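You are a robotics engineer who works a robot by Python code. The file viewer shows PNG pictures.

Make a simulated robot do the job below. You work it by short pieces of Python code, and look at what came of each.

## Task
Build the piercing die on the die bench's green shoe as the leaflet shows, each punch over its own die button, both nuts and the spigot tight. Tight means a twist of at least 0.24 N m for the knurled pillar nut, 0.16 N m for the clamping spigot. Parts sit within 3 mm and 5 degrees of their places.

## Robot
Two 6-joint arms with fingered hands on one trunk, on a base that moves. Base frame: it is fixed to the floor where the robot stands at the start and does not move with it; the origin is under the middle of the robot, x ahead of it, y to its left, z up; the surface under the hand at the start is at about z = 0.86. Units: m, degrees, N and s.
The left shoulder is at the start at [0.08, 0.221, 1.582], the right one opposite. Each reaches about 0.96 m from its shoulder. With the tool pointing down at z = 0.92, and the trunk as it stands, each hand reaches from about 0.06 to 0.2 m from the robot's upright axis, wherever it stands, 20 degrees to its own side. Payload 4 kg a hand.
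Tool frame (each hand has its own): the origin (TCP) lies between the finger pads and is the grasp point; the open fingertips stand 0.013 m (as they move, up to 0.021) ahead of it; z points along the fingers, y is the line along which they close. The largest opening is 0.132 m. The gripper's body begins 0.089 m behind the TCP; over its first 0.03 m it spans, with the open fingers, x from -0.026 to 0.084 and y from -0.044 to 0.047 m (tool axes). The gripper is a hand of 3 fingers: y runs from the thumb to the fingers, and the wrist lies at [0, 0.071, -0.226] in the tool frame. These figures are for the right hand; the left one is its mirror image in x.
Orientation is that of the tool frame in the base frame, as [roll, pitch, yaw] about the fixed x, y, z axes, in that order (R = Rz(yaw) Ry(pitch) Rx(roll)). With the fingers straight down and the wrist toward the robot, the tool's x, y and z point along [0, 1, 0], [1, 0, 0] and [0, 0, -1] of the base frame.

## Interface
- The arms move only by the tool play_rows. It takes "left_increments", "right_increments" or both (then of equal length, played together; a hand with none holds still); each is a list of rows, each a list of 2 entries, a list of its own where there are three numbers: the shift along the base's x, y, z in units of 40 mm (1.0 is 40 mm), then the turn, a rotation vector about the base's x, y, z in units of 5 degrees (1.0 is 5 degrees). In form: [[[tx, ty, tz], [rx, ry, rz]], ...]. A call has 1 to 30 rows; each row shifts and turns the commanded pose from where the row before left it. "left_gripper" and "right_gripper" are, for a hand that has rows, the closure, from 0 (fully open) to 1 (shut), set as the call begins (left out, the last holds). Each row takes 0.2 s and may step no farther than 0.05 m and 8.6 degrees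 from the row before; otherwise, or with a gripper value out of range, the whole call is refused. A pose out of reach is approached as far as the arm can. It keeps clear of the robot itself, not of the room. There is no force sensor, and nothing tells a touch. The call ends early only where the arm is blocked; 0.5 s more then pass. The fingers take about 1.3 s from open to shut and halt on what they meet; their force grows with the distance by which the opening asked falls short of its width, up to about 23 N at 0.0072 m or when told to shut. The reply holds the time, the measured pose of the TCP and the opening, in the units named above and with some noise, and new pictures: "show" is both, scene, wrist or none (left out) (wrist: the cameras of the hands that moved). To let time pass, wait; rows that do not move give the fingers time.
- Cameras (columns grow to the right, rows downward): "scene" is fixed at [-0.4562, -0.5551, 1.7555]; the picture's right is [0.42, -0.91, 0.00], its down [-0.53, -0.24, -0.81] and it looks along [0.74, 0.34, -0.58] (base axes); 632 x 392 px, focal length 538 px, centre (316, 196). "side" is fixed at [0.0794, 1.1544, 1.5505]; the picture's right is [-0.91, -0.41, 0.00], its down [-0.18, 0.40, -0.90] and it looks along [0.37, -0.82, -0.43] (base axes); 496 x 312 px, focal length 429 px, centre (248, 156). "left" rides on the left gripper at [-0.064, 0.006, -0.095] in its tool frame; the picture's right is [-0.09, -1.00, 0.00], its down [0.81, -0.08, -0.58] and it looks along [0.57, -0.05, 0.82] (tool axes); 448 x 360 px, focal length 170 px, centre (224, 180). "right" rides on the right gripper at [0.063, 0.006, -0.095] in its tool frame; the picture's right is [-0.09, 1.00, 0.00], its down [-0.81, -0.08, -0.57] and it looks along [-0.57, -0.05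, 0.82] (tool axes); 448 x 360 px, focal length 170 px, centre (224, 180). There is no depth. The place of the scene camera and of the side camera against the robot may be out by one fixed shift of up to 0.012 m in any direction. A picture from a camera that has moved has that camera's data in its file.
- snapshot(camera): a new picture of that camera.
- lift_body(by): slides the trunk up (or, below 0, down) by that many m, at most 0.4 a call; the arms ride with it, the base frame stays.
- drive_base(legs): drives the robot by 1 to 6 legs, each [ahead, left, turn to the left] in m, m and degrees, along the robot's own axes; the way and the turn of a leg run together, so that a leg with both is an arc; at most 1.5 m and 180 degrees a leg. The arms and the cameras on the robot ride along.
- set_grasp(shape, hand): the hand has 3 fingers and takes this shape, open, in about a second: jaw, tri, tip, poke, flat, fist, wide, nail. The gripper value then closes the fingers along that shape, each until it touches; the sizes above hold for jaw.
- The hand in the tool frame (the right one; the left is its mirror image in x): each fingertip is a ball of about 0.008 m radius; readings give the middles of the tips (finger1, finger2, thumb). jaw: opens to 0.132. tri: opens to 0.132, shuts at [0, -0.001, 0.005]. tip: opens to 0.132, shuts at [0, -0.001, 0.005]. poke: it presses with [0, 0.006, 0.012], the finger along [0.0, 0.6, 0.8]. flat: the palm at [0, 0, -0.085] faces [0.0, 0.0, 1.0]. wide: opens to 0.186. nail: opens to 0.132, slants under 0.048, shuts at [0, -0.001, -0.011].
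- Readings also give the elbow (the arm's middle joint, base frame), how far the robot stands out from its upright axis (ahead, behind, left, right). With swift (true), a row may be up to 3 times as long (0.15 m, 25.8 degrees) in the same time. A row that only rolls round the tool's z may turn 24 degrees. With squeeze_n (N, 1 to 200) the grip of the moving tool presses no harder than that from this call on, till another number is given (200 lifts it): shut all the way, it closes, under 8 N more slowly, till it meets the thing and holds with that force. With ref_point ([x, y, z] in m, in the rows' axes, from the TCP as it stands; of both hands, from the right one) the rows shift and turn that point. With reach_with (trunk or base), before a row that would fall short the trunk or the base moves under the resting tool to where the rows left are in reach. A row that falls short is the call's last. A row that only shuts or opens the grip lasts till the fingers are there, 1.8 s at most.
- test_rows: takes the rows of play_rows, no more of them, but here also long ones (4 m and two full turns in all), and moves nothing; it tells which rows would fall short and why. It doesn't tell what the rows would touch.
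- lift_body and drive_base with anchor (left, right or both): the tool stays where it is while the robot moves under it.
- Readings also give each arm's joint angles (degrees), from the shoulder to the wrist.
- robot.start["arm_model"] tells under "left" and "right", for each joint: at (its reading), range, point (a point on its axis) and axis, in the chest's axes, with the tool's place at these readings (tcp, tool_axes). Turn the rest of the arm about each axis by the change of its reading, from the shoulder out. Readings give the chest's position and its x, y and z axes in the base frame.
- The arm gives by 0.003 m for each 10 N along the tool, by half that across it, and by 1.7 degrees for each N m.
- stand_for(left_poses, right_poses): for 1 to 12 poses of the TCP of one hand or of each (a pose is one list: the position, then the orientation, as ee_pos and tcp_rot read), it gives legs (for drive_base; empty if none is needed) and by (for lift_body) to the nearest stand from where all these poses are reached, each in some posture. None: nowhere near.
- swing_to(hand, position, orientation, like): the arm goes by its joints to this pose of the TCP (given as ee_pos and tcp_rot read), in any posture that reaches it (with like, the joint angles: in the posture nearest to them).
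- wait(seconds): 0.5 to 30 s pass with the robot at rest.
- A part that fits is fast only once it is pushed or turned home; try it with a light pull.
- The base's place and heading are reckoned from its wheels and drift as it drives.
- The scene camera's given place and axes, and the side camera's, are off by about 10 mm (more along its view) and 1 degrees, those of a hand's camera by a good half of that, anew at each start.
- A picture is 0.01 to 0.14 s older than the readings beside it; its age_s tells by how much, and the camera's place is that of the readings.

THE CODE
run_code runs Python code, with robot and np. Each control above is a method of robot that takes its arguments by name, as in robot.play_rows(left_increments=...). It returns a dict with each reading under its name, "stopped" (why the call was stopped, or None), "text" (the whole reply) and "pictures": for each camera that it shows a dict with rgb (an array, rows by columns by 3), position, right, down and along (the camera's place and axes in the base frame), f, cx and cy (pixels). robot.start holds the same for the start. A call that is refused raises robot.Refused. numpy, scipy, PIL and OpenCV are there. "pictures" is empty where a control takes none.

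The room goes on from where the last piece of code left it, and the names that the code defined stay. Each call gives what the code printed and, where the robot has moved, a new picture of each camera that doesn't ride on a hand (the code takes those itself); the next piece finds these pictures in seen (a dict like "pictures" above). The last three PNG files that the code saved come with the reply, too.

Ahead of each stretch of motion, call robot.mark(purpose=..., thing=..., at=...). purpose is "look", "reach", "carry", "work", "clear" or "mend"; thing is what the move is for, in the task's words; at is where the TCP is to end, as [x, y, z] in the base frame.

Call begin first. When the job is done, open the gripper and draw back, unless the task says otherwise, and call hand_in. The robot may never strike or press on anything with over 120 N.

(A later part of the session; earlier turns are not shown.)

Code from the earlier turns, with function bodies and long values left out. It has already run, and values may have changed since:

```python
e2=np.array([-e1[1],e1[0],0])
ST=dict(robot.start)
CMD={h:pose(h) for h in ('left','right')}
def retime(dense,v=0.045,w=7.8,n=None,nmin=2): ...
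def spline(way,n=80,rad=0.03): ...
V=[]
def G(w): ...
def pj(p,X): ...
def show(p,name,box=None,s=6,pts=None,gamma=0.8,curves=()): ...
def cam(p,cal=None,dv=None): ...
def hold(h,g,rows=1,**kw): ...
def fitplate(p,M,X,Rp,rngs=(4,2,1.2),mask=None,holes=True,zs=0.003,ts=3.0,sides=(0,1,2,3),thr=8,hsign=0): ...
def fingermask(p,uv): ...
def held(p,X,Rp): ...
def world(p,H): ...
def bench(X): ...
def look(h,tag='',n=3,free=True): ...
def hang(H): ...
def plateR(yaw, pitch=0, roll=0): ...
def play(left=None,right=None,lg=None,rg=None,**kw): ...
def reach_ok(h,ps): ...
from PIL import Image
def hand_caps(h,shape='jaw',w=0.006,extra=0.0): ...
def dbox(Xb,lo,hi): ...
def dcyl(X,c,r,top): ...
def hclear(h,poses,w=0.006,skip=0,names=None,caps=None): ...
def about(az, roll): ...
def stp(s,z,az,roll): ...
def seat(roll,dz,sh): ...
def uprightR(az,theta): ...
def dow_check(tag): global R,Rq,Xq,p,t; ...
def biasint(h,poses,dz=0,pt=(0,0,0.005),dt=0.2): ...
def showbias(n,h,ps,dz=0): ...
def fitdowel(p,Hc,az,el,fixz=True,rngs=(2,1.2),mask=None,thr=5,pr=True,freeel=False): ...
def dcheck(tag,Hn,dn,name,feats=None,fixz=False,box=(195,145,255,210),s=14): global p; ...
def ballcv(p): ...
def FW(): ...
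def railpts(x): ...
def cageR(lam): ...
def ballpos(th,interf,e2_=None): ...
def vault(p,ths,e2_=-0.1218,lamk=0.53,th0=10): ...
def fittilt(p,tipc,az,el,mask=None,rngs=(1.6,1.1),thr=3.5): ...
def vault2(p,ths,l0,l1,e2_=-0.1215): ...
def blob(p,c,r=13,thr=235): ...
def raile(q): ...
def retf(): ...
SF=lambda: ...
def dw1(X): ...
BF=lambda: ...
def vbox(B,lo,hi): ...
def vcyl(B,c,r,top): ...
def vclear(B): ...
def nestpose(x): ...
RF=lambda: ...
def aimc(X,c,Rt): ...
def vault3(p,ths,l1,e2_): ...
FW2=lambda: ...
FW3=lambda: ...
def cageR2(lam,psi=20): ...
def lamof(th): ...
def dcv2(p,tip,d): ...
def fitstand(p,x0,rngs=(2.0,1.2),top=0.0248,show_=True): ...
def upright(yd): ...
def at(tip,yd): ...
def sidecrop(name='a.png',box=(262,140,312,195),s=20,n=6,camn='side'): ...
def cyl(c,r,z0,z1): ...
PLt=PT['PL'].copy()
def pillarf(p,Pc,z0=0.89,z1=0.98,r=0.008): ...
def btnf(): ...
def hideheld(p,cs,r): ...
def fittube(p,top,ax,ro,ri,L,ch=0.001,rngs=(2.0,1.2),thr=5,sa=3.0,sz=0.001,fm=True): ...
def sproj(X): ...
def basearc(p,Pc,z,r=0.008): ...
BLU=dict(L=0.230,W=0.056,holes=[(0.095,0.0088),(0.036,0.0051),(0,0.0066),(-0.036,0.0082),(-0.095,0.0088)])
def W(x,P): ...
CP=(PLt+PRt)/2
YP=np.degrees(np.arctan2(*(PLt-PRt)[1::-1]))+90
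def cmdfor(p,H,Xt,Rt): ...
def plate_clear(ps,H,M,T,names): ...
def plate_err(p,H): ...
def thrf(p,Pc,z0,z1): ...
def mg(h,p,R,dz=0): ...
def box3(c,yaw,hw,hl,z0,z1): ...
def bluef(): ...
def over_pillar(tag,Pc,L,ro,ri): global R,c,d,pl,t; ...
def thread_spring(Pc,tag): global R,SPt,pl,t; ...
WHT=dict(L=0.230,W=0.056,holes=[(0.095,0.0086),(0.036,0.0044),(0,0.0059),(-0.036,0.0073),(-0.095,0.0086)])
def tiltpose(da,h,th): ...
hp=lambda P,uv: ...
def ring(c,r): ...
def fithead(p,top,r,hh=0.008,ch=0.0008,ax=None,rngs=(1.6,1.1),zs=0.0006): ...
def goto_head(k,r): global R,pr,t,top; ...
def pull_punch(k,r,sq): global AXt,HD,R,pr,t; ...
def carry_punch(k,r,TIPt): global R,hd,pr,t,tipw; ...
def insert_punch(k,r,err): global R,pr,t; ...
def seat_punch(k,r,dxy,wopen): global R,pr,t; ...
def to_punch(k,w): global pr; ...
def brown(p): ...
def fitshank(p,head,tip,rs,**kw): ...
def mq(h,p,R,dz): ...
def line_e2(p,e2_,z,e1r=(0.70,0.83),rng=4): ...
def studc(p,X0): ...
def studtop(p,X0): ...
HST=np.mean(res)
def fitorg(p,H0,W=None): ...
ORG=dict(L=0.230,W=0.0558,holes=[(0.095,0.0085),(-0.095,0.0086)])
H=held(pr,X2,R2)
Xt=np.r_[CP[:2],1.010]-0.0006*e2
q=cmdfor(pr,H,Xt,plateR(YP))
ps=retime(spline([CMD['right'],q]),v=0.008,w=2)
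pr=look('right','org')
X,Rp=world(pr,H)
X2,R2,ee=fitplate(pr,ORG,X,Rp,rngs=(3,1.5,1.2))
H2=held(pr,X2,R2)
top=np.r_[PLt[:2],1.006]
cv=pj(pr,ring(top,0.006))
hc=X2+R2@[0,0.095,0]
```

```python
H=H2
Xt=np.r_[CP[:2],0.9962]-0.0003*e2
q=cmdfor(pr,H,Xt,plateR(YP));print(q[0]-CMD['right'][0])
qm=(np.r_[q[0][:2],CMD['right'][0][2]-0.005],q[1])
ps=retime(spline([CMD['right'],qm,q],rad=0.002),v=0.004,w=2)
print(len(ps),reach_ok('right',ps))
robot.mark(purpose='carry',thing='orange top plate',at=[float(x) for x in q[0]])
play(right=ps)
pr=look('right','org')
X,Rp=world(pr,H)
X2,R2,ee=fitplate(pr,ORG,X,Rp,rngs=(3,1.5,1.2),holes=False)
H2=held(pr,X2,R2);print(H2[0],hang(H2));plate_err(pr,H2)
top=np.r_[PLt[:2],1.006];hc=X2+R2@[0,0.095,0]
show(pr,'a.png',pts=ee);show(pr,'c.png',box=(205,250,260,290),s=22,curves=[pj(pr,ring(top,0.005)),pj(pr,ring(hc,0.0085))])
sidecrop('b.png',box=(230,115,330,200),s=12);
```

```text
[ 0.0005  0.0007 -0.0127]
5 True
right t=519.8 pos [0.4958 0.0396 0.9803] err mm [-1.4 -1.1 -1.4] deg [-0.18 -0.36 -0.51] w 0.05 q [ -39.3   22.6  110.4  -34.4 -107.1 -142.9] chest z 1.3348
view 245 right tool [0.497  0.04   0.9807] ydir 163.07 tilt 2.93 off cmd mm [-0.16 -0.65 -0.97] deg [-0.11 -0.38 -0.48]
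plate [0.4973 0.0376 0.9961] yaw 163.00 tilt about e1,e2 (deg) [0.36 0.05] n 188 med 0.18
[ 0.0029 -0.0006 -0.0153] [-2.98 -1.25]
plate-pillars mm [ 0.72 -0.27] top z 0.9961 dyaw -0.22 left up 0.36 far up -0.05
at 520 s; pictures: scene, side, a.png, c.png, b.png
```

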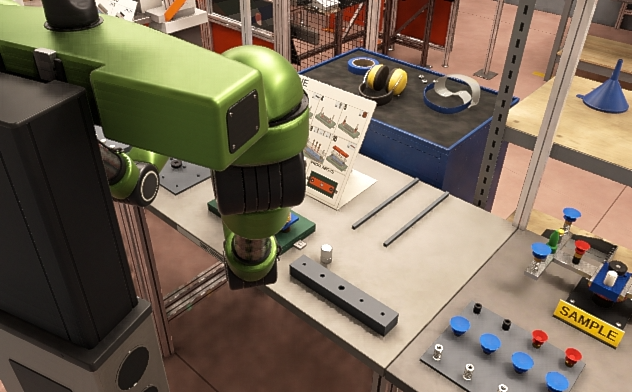

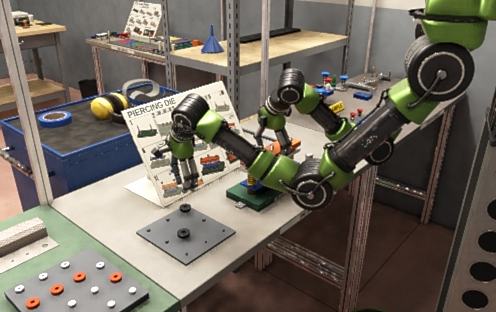

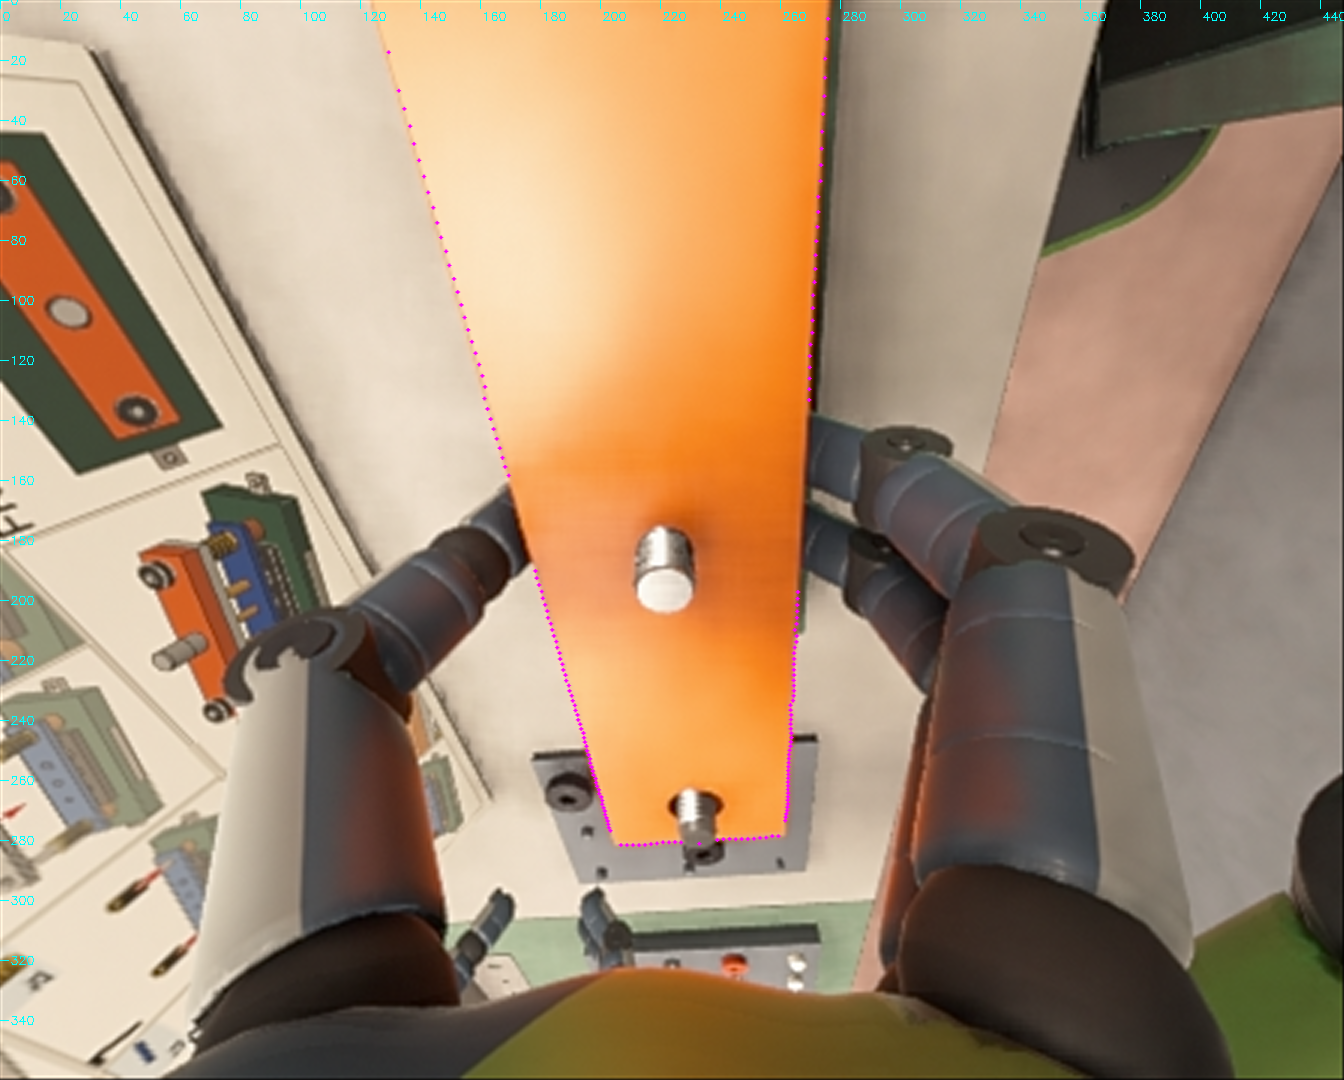

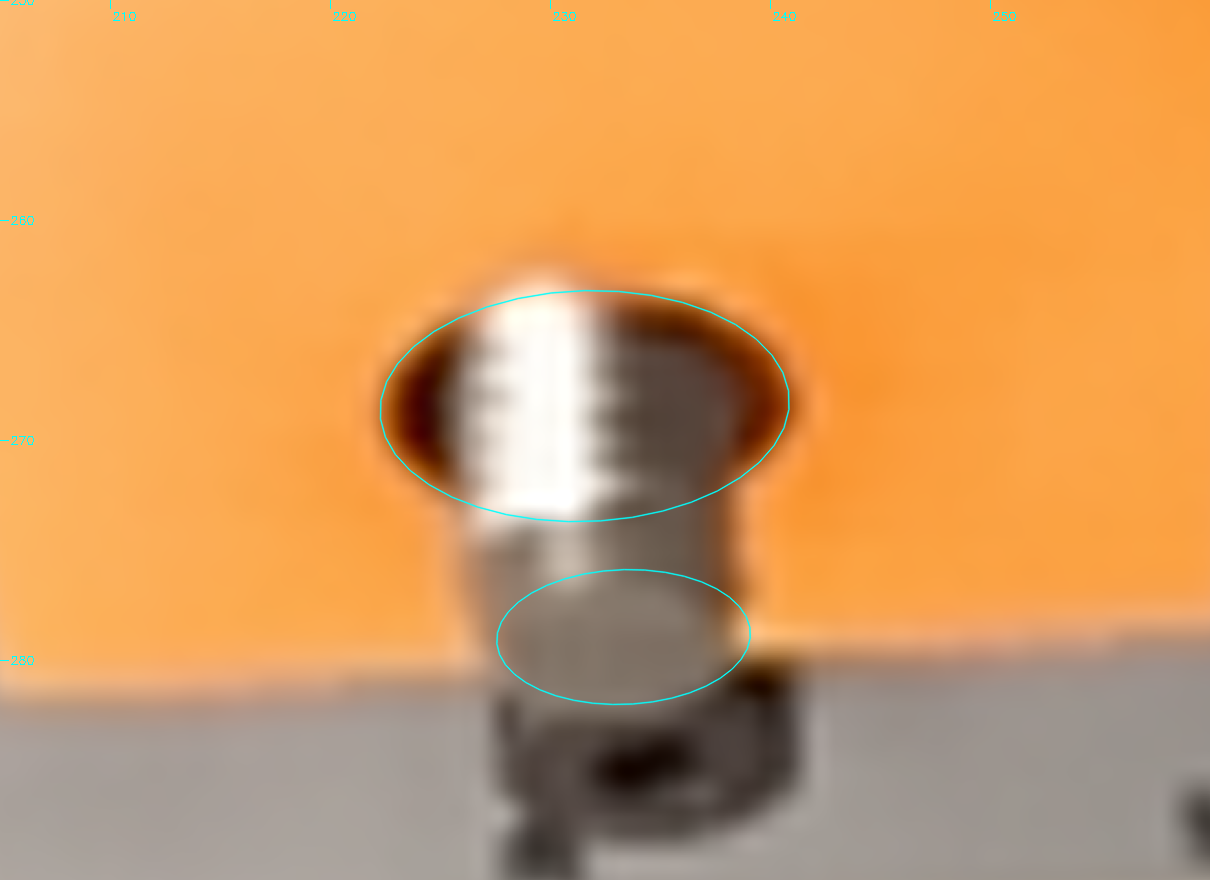

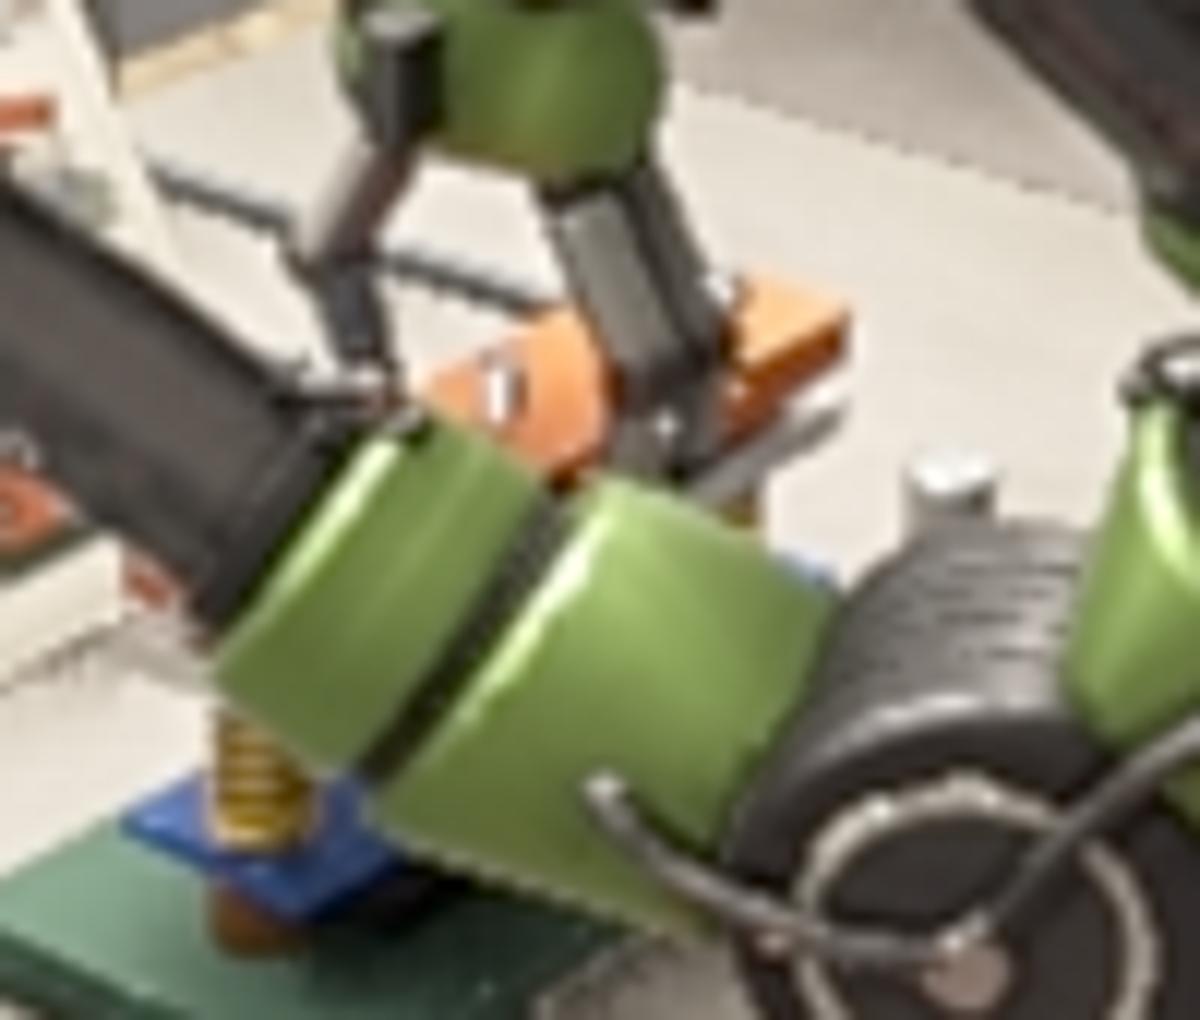

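```python
robot.mark(purpose='clear',thing='orange top plate',at=[float(x) for x in CMD['right'][0]])
hold('right',G(0.068),2)
pr=look('right','org rel')
X2,R2,ee=fitplate(pr,ORG,np.r_[CP[:2],0.9844],plateR(YP),rngs=(4,2,1.2),holes=False,zs=0.006)
H2=held(pr,X2,R2);plate_err(pr,H2)
top=np.r_[PLt[:2],1.006];hc=X2+R2@[0,0.095,0]
show(pr,'a.png',pts=ee);show(pr,'c.png',box=(205,245,260,290),s=22,curves=[pj(pr,ring(top,0.005)),pj(pr,ring(hc,0.0085))])
sidecrop('b.png',box=(230,115,330,200),s=12);
```

```text
right t=521.1 pos [0.4961 0.0388 0.9807] err mm [-1.1 -1.9 -1. ] deg [-0.01 -0.51 -0.5 ] w 0.0683 q [ -39.2   22.7  110.4  -34.4 -107.1 -142.9] chest z 1.3357
view 246 right tool [0.4967 0.0398 0.9814] ydir 163.03 tilt 2.75 off cmd mm [-0.43 -0.92 -0.32] deg [ 0.03 -0.5  -0.52]
plate [0.4972 0.038  0.9879] yaw 163.14 tilt about e1,e2 (deg) [ 0.3  -0.07] n 223 med 0.09
plate-pillars mm [0.54 0.05] top z 0.9879 dyaw -0.07 left up 0.30 far up 0.07
at 521 s; pictures: scene, side, a.png, c.png, b.png
```

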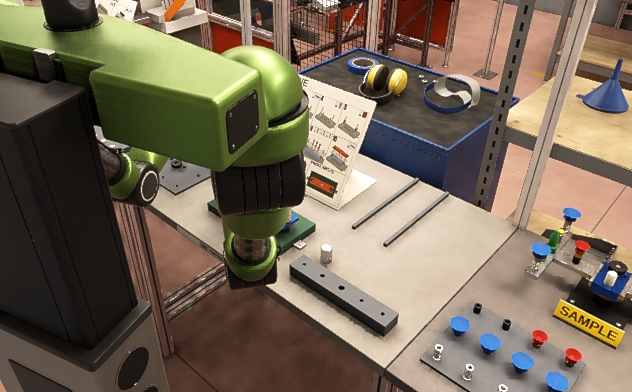

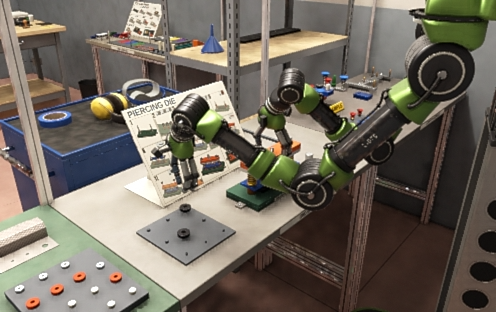

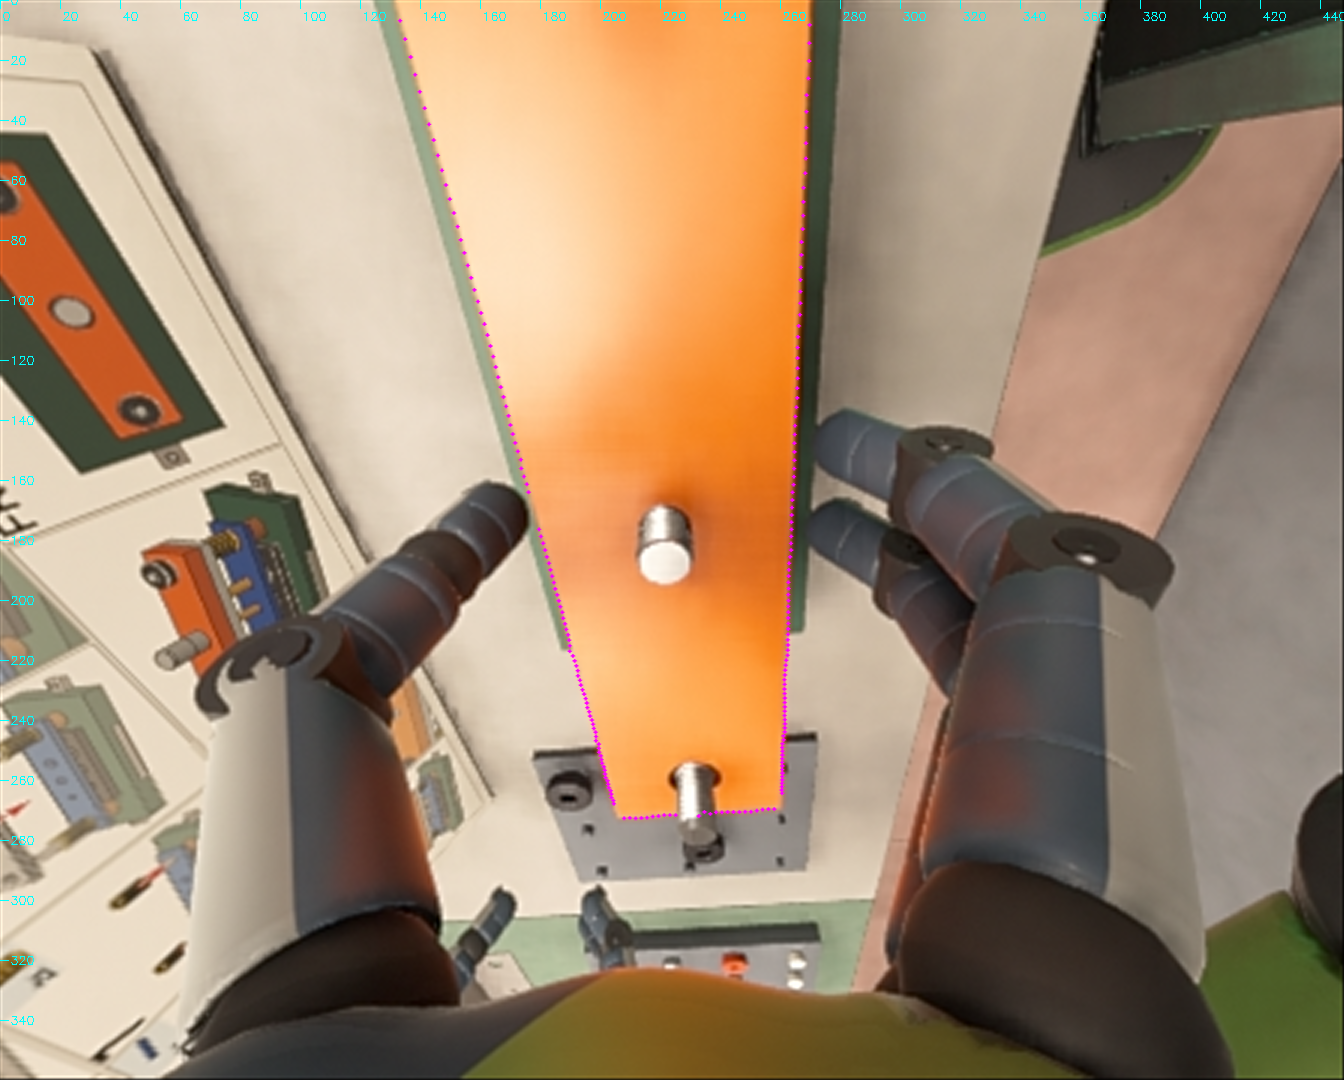

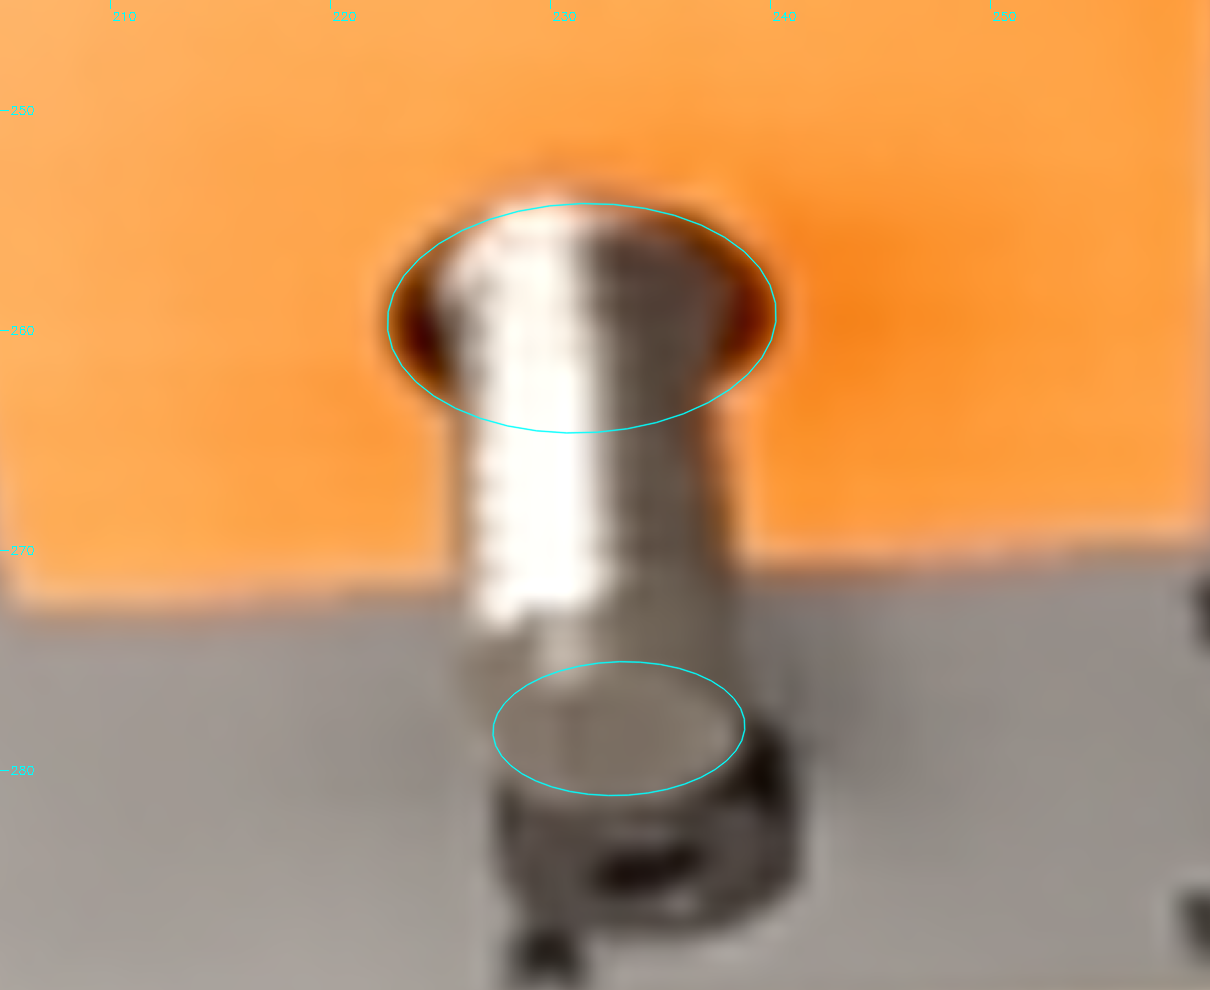

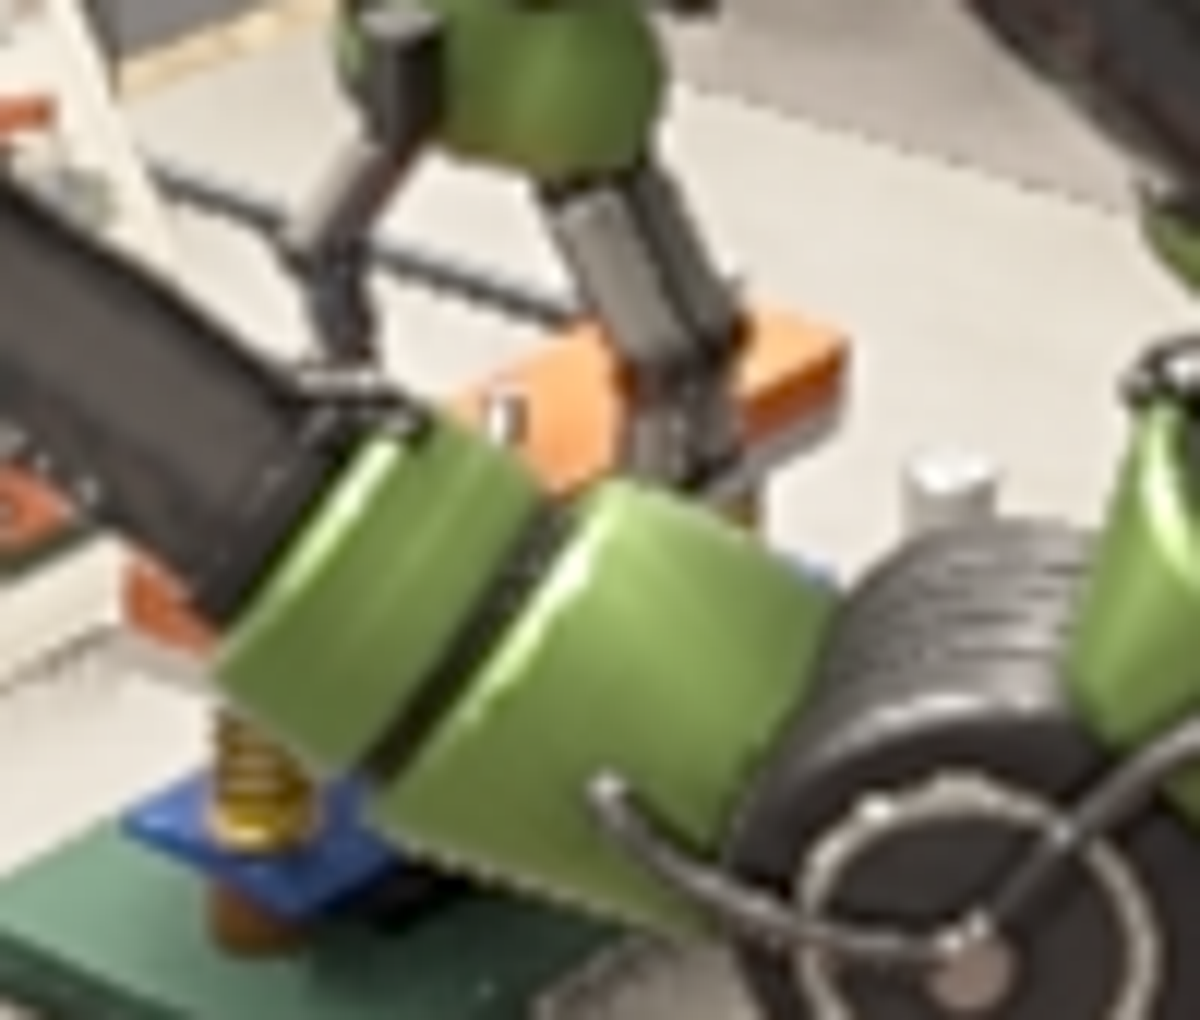

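```python
am=robot.start['arm_model']['left'];print(am)
pl=look('left','nut');show(pl,'a.png')
```

```text
{'at': [17.84, 36.9, 0.0, 69.35, -13.66, -115.53, -19.37], 'range': [[-107.0, 107.0], [-66.0, 124.0], [0.0, 0.0], [2.0, 147.0], [-164.0, 164.0], [-115.0, 115.0], [-172.0, 172.0]], 'point': [[0.0734, 0.2192, 0.1043], [0.0738, 0.2193, 0.0007], [0.1385, 0.2401, -0.089], [0.3181, 0.2978, -0.2754], [0.4282, 0.3333, -0.2808], [0.6405, 0.4016, -0.2148], [0.625, 0.4123, -0.2822]], 'axis': [[-0.0039, -0.001, 1.0], [0.3064, -0.9519, 0.0003], [0.0, 0.0, 0.0], [0.3064, -0.9519, 0.0003], [-0.9128, -0.2939, -0.2836], [0.3615, -0.9045, -0.2262], [0.2219, -0.1521, 0.9631]], 'slides': [False, False, False, False, False, False, False], 'tcp': [0.6806, 0.4417, -0.4443], 'tool_axes': [[-0.0406, 0.9855, 0.165], [0.8889, -0.0398, 0.4563], [0.4563, 0.1652, -0.8744]]}
view 247 left tool [0.6672 0.2736 0.9548] ydir 149.89 tilt 1.47 off cmd mm [-0.04 -0.16 -0.16] deg [-0.01  0.08 -0.11]
at 521 s; pictures: a.png
```

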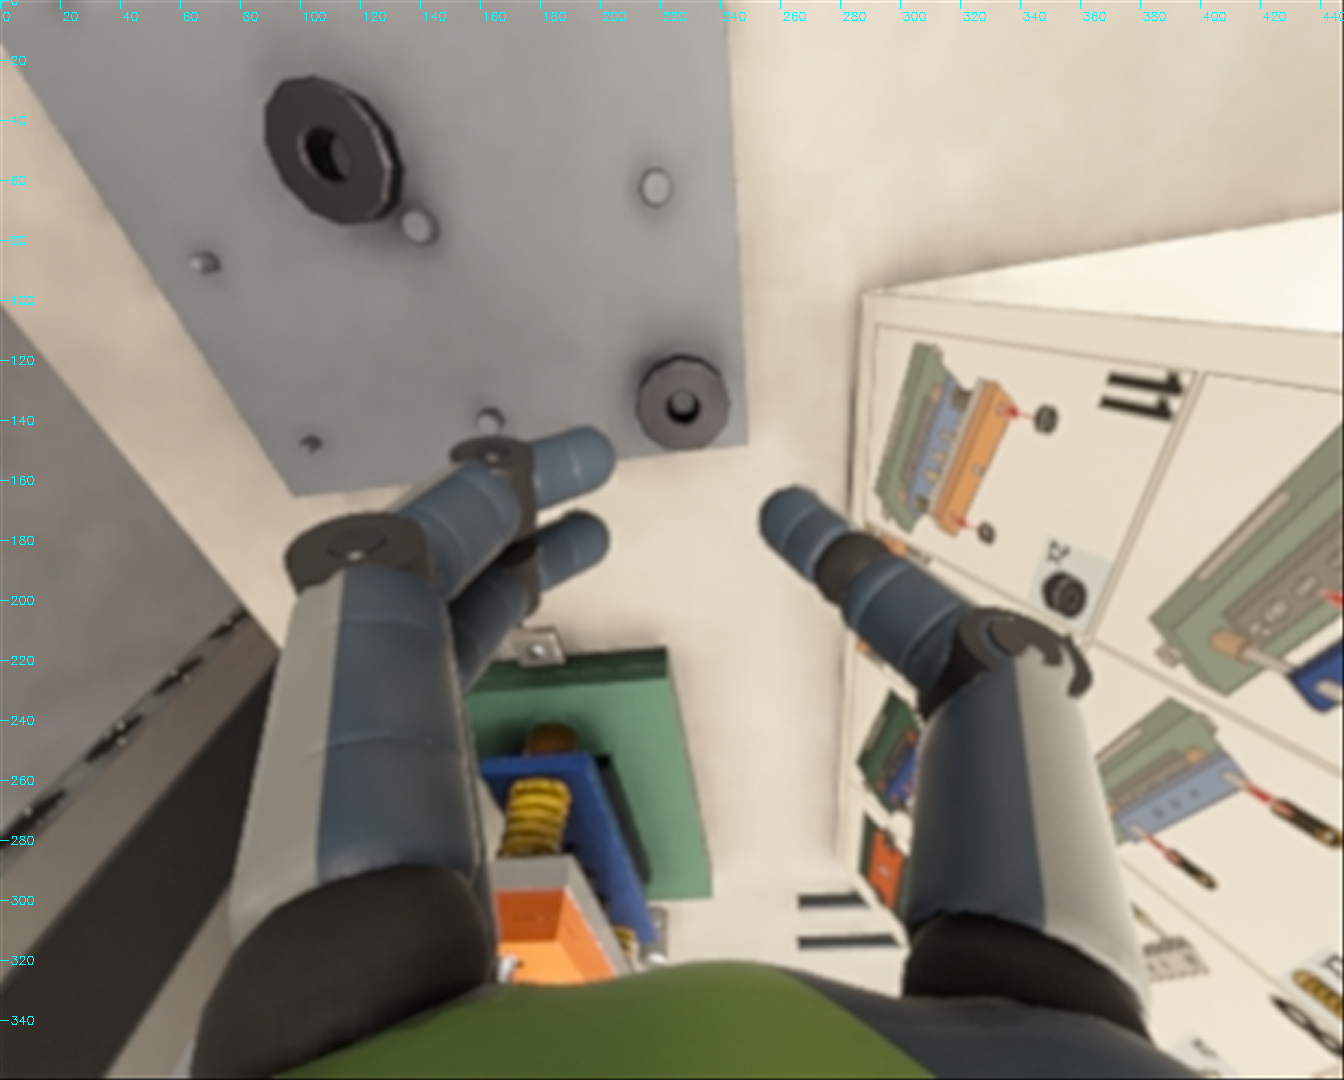

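```python
pl=look('left','nut',n=8)
def boxc(M,ztop,T,W=None):
    Rp=plateR(YP);W=W or M['W'];c=[np.r_[CP[:2],ztop]+Rp@[a*W/2,b*M['L']/2,-h] for a,b,h in[(-1,1,0),(1,1,0),(1,1,T),(-1,1,T)]];return np.array(c)
print(WHT,BLU)
show(pl,'a.png',(150,240,230,335),13,curves=[pj(pl,boxc(ORG,0.9879,0.016)),pj(pl,boxc(WHT,0.9684,0.012)),pj(pl,boxc(BLU,0.9165,0.008))])
show(pl,'b.png',(80,15,150,90),14,gamma=0.55)
show(pl,'c.png',(200,108,255,160),20,gamma=0.55)
```

```text
view 248 left tool [0.6672 0.2736 0.9548] ydir 149.89 tilt 1.47 off cmd mm [-0.04 -0.16 -0.16] deg [-0.01  0.08 -0.11]
{'L': 0.23, 'W': 0.056, 'holes': [(0.095, 0.0086), (0.036, 0.0044), (0, 0.0059), (-0.036, 0.0073), (-0.095, 0.0086)]} {'L': 0.23, 'W': 0.056, 'holes': [(0.095, 0.0088), (0.036, 0.0051), (0, 0.0066), (-0.036, 0.0082), (-0.095, 0.0088)]}
at 521 s; pictures: a.png, b.png, c.png
```

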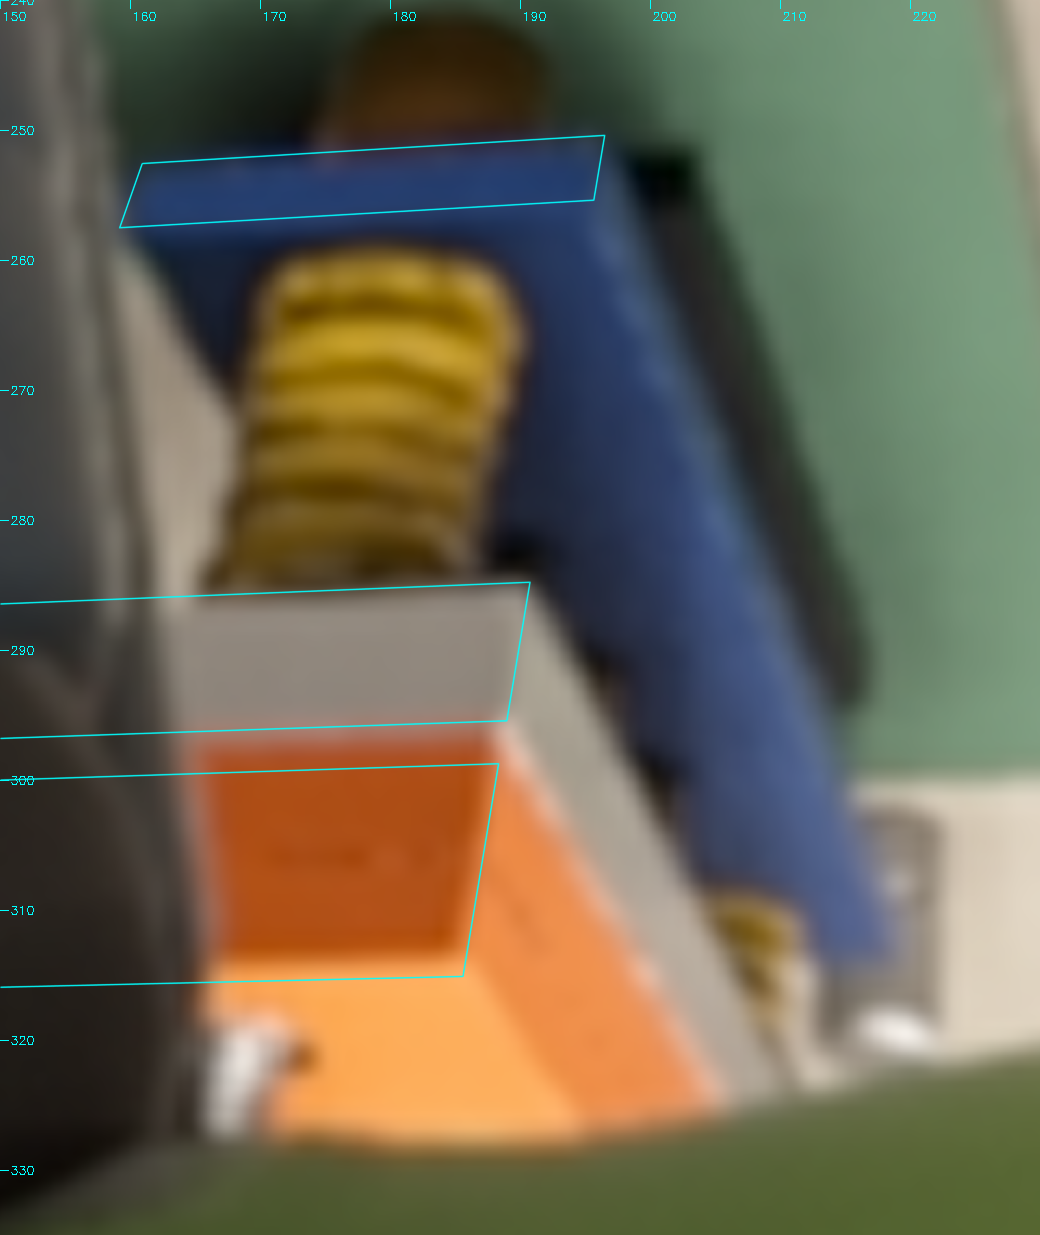

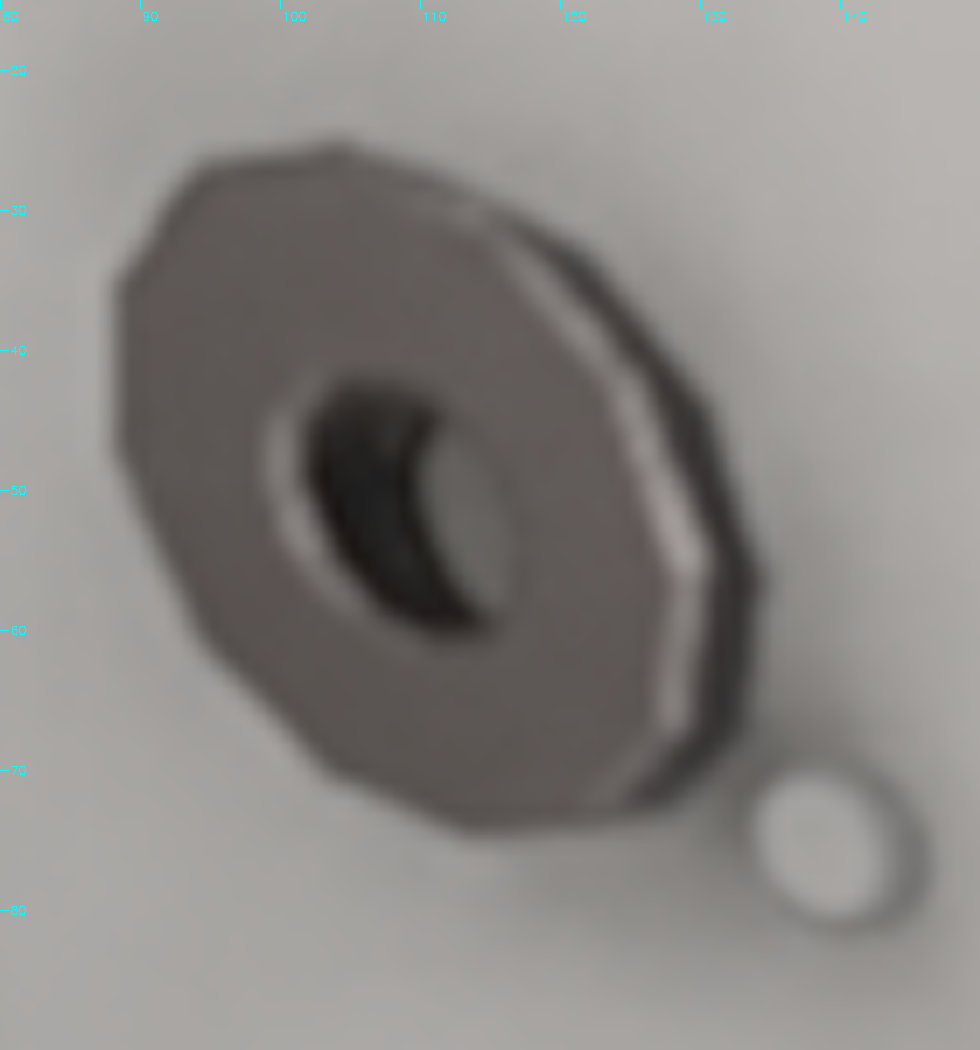

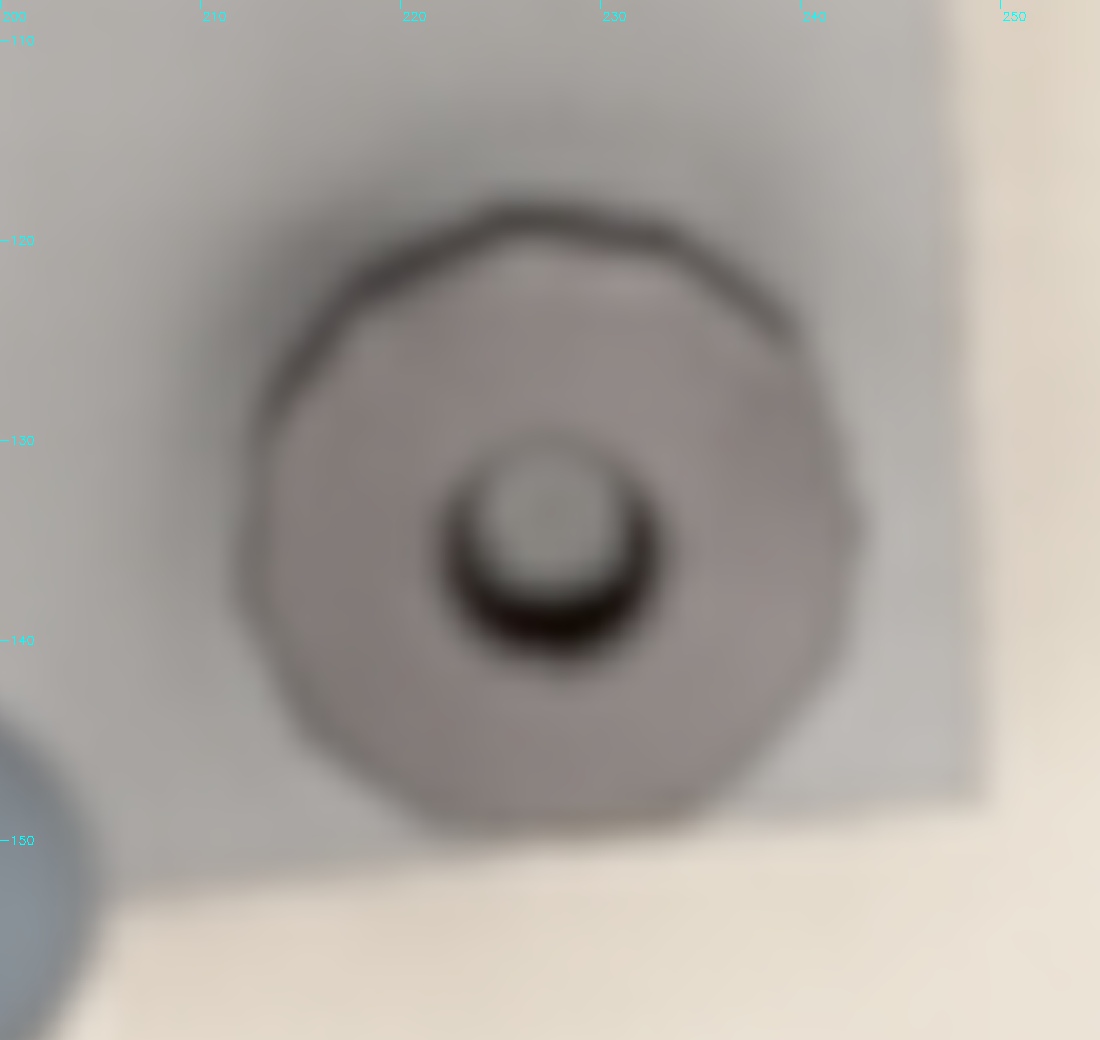

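```python
show(pl,'a.png',(290,115,390,220),10,gamma=0.7)
sidecrop('b.png',box=(165,195,205,248),s=22,n=10)
for nm,X in(('n1',[0.6068,0.3805,0.8817]),('n2',[0.6673,0.2737,0.8807])):print(nm,pj(pl,np.array([X])),sproj(np.array(X)))
show(pr,'c.png',(170,245,250,300),14,gamma=0.55)
```

```text
n1 [[109.9478  52.5826]] [184.9177 233.7337]
n2 [[227.9693 136.267 ]] [186.5611 208.6323]
at 521 s; pictures: a.png, b.png, c.png
```

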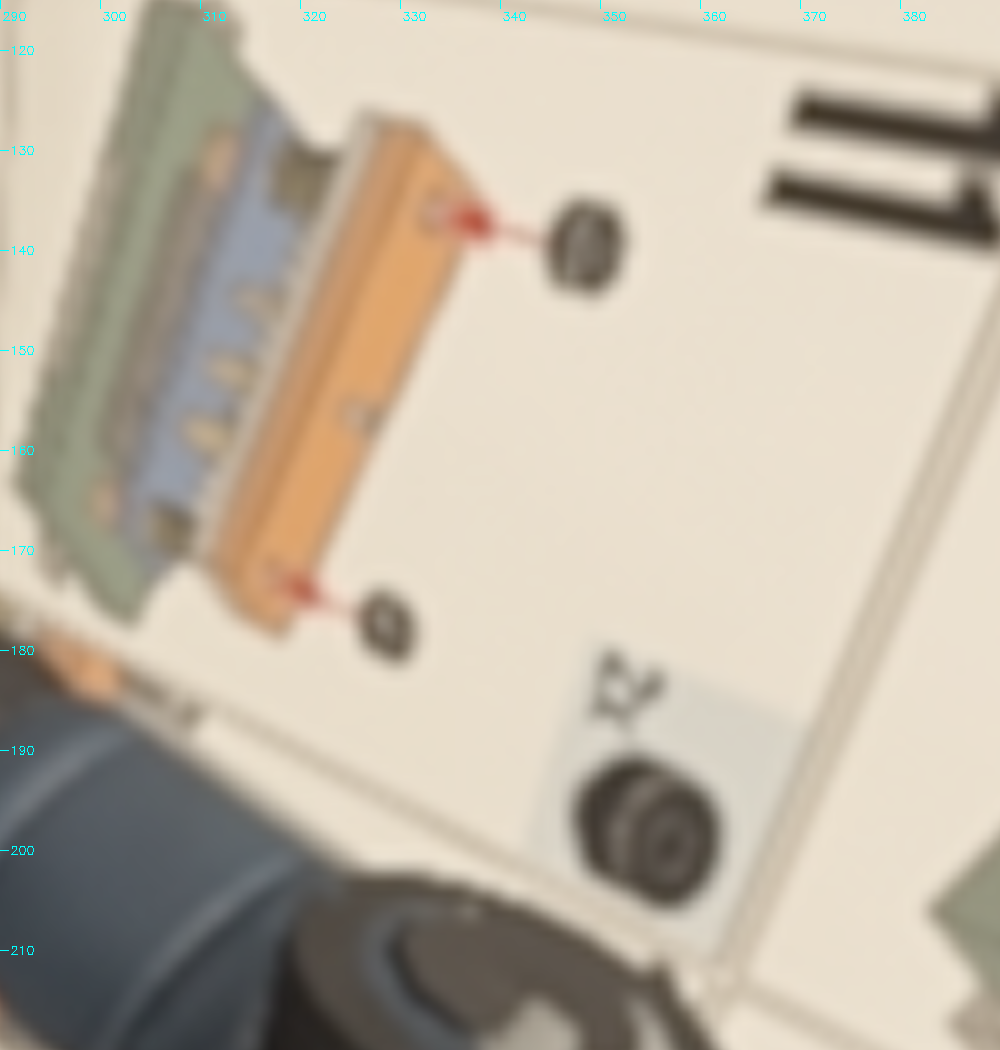

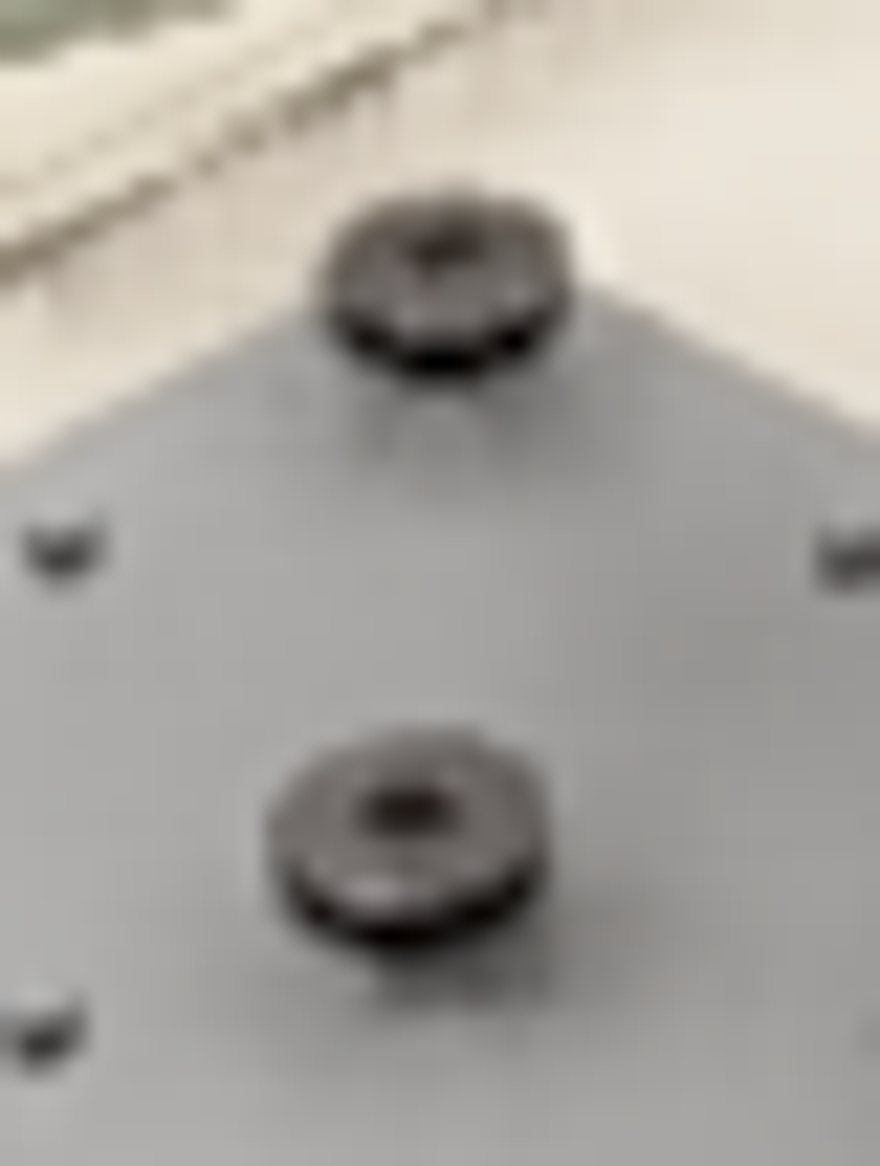

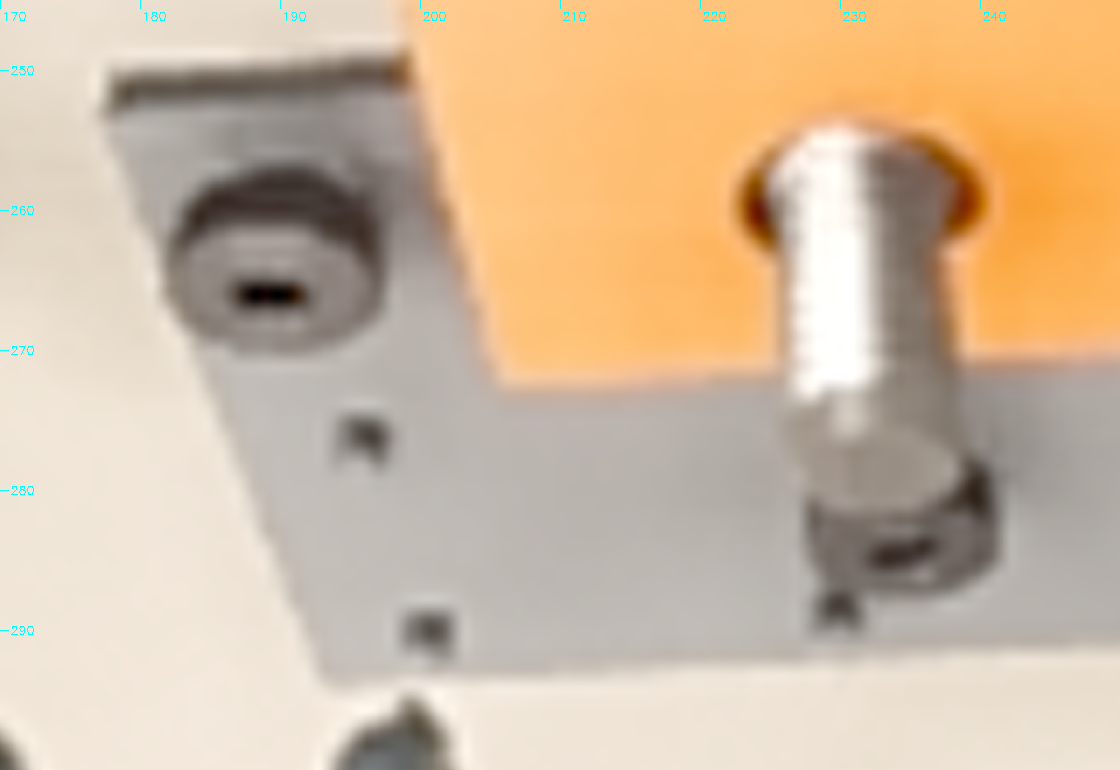

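```python
N1=np.array([0.6068,0.3805,0.8817]);N2=np.array([0.6673,0.2737,0.8807])
for nm,X in(('n1',N1),('n2',N2)):
    L=[]
    for p in V:
        K=cam(p);z=((X-K[0])@K[1])[2]
        if z<0.03:continue
        uv=pj(p,X[None])[0];D=np.linalg.norm(X-K[0])
        if 20<uv[0]<428 and 20<uv[1]<300 and D<0.26 and not fingermask(p,pj(p,ring(X,0.018))).any():
            v=K[0]-X;L.append((p['i'],p['h'][0],int(D*1e3),int(np.degrees(np.arctan2(v[1],v[0]))),int(np.degrees(np.arcsin(v[2]/D)))))
    print(nm,L)
```

```text
n1 [(13, 'l', 167, 113, 55), (18, 'l', 147, 155, 69), (19, 'l', 119, 157, 64), (25, 'l', 210, -9, 72), (84, 'l', 210, -8, 72), (161, 'l', 210, -9, 72), (169, 'l', 149, 3, 59), (170, 'l', 132, 4, 54), (188, 'l', 164, -50, 69), (189, 'l', 132, -48, 64), (247, 'l', 200, -27, 60), (248, 'l', 200, -27, 60)]
n2 [(18, 'l', 217, 130, 39), (19, 'l', 198, 130, 33), (25, 'l', 223, 88, 64), (84, 'l', 223, 88, 64), (161, 'l', 223, 88, 64), (162, 'l', 152, 83, 57), (164, 'l', 135, 83, 52), (170, 'l', 157, 81, 43), (188, 'l', 169, 110, 66), (189, 'l', 139, 109, 60), (193, 'l', 216, 79, 41), (194, 'l', 203, 79, 36), (247, 'l', 187, 66, 69), (248, 'l', 187, 66, 69)]
at 521 s; pictures: none, as the robot has not moved
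```

```python
def montage(items,name,s=10,half=28,gamma=0.55):
    ims=[]
    for p,X,curves in items:
        uv=pj(p,np.array(X)[None])[0];b=(int(uv[0]-half),int(uv[1]-half));b=(max(0,min(b[0],448-2*half)),max(0,min(b[1],360-2*half)))
        show(p,'t.png',(b[0],b[1],b[0]+2*half,b[1]+2*half),s,gamma=gamma,curves=curves);ims.append(np.array(Image.open('t.png')))
    while len(ims)%3:ims.append(ims[0]*0)
    Image.fromarray(np.concatenate([np.concatenate(ims[i:i+3],1) for i in range(0,len(ims),3)],0)).save(name)
    import os;os.remove('t.png')
montage([(V[i],N2,()) for i in(19,170,194,164,189,193)],'a.png',s=8)
montage([(V[i],N1,()) for i in(13,19,169,170,189,248)],'b.png',s=6,half=38)
```

```text
at 521 s; pictures: a.png, b.png
```

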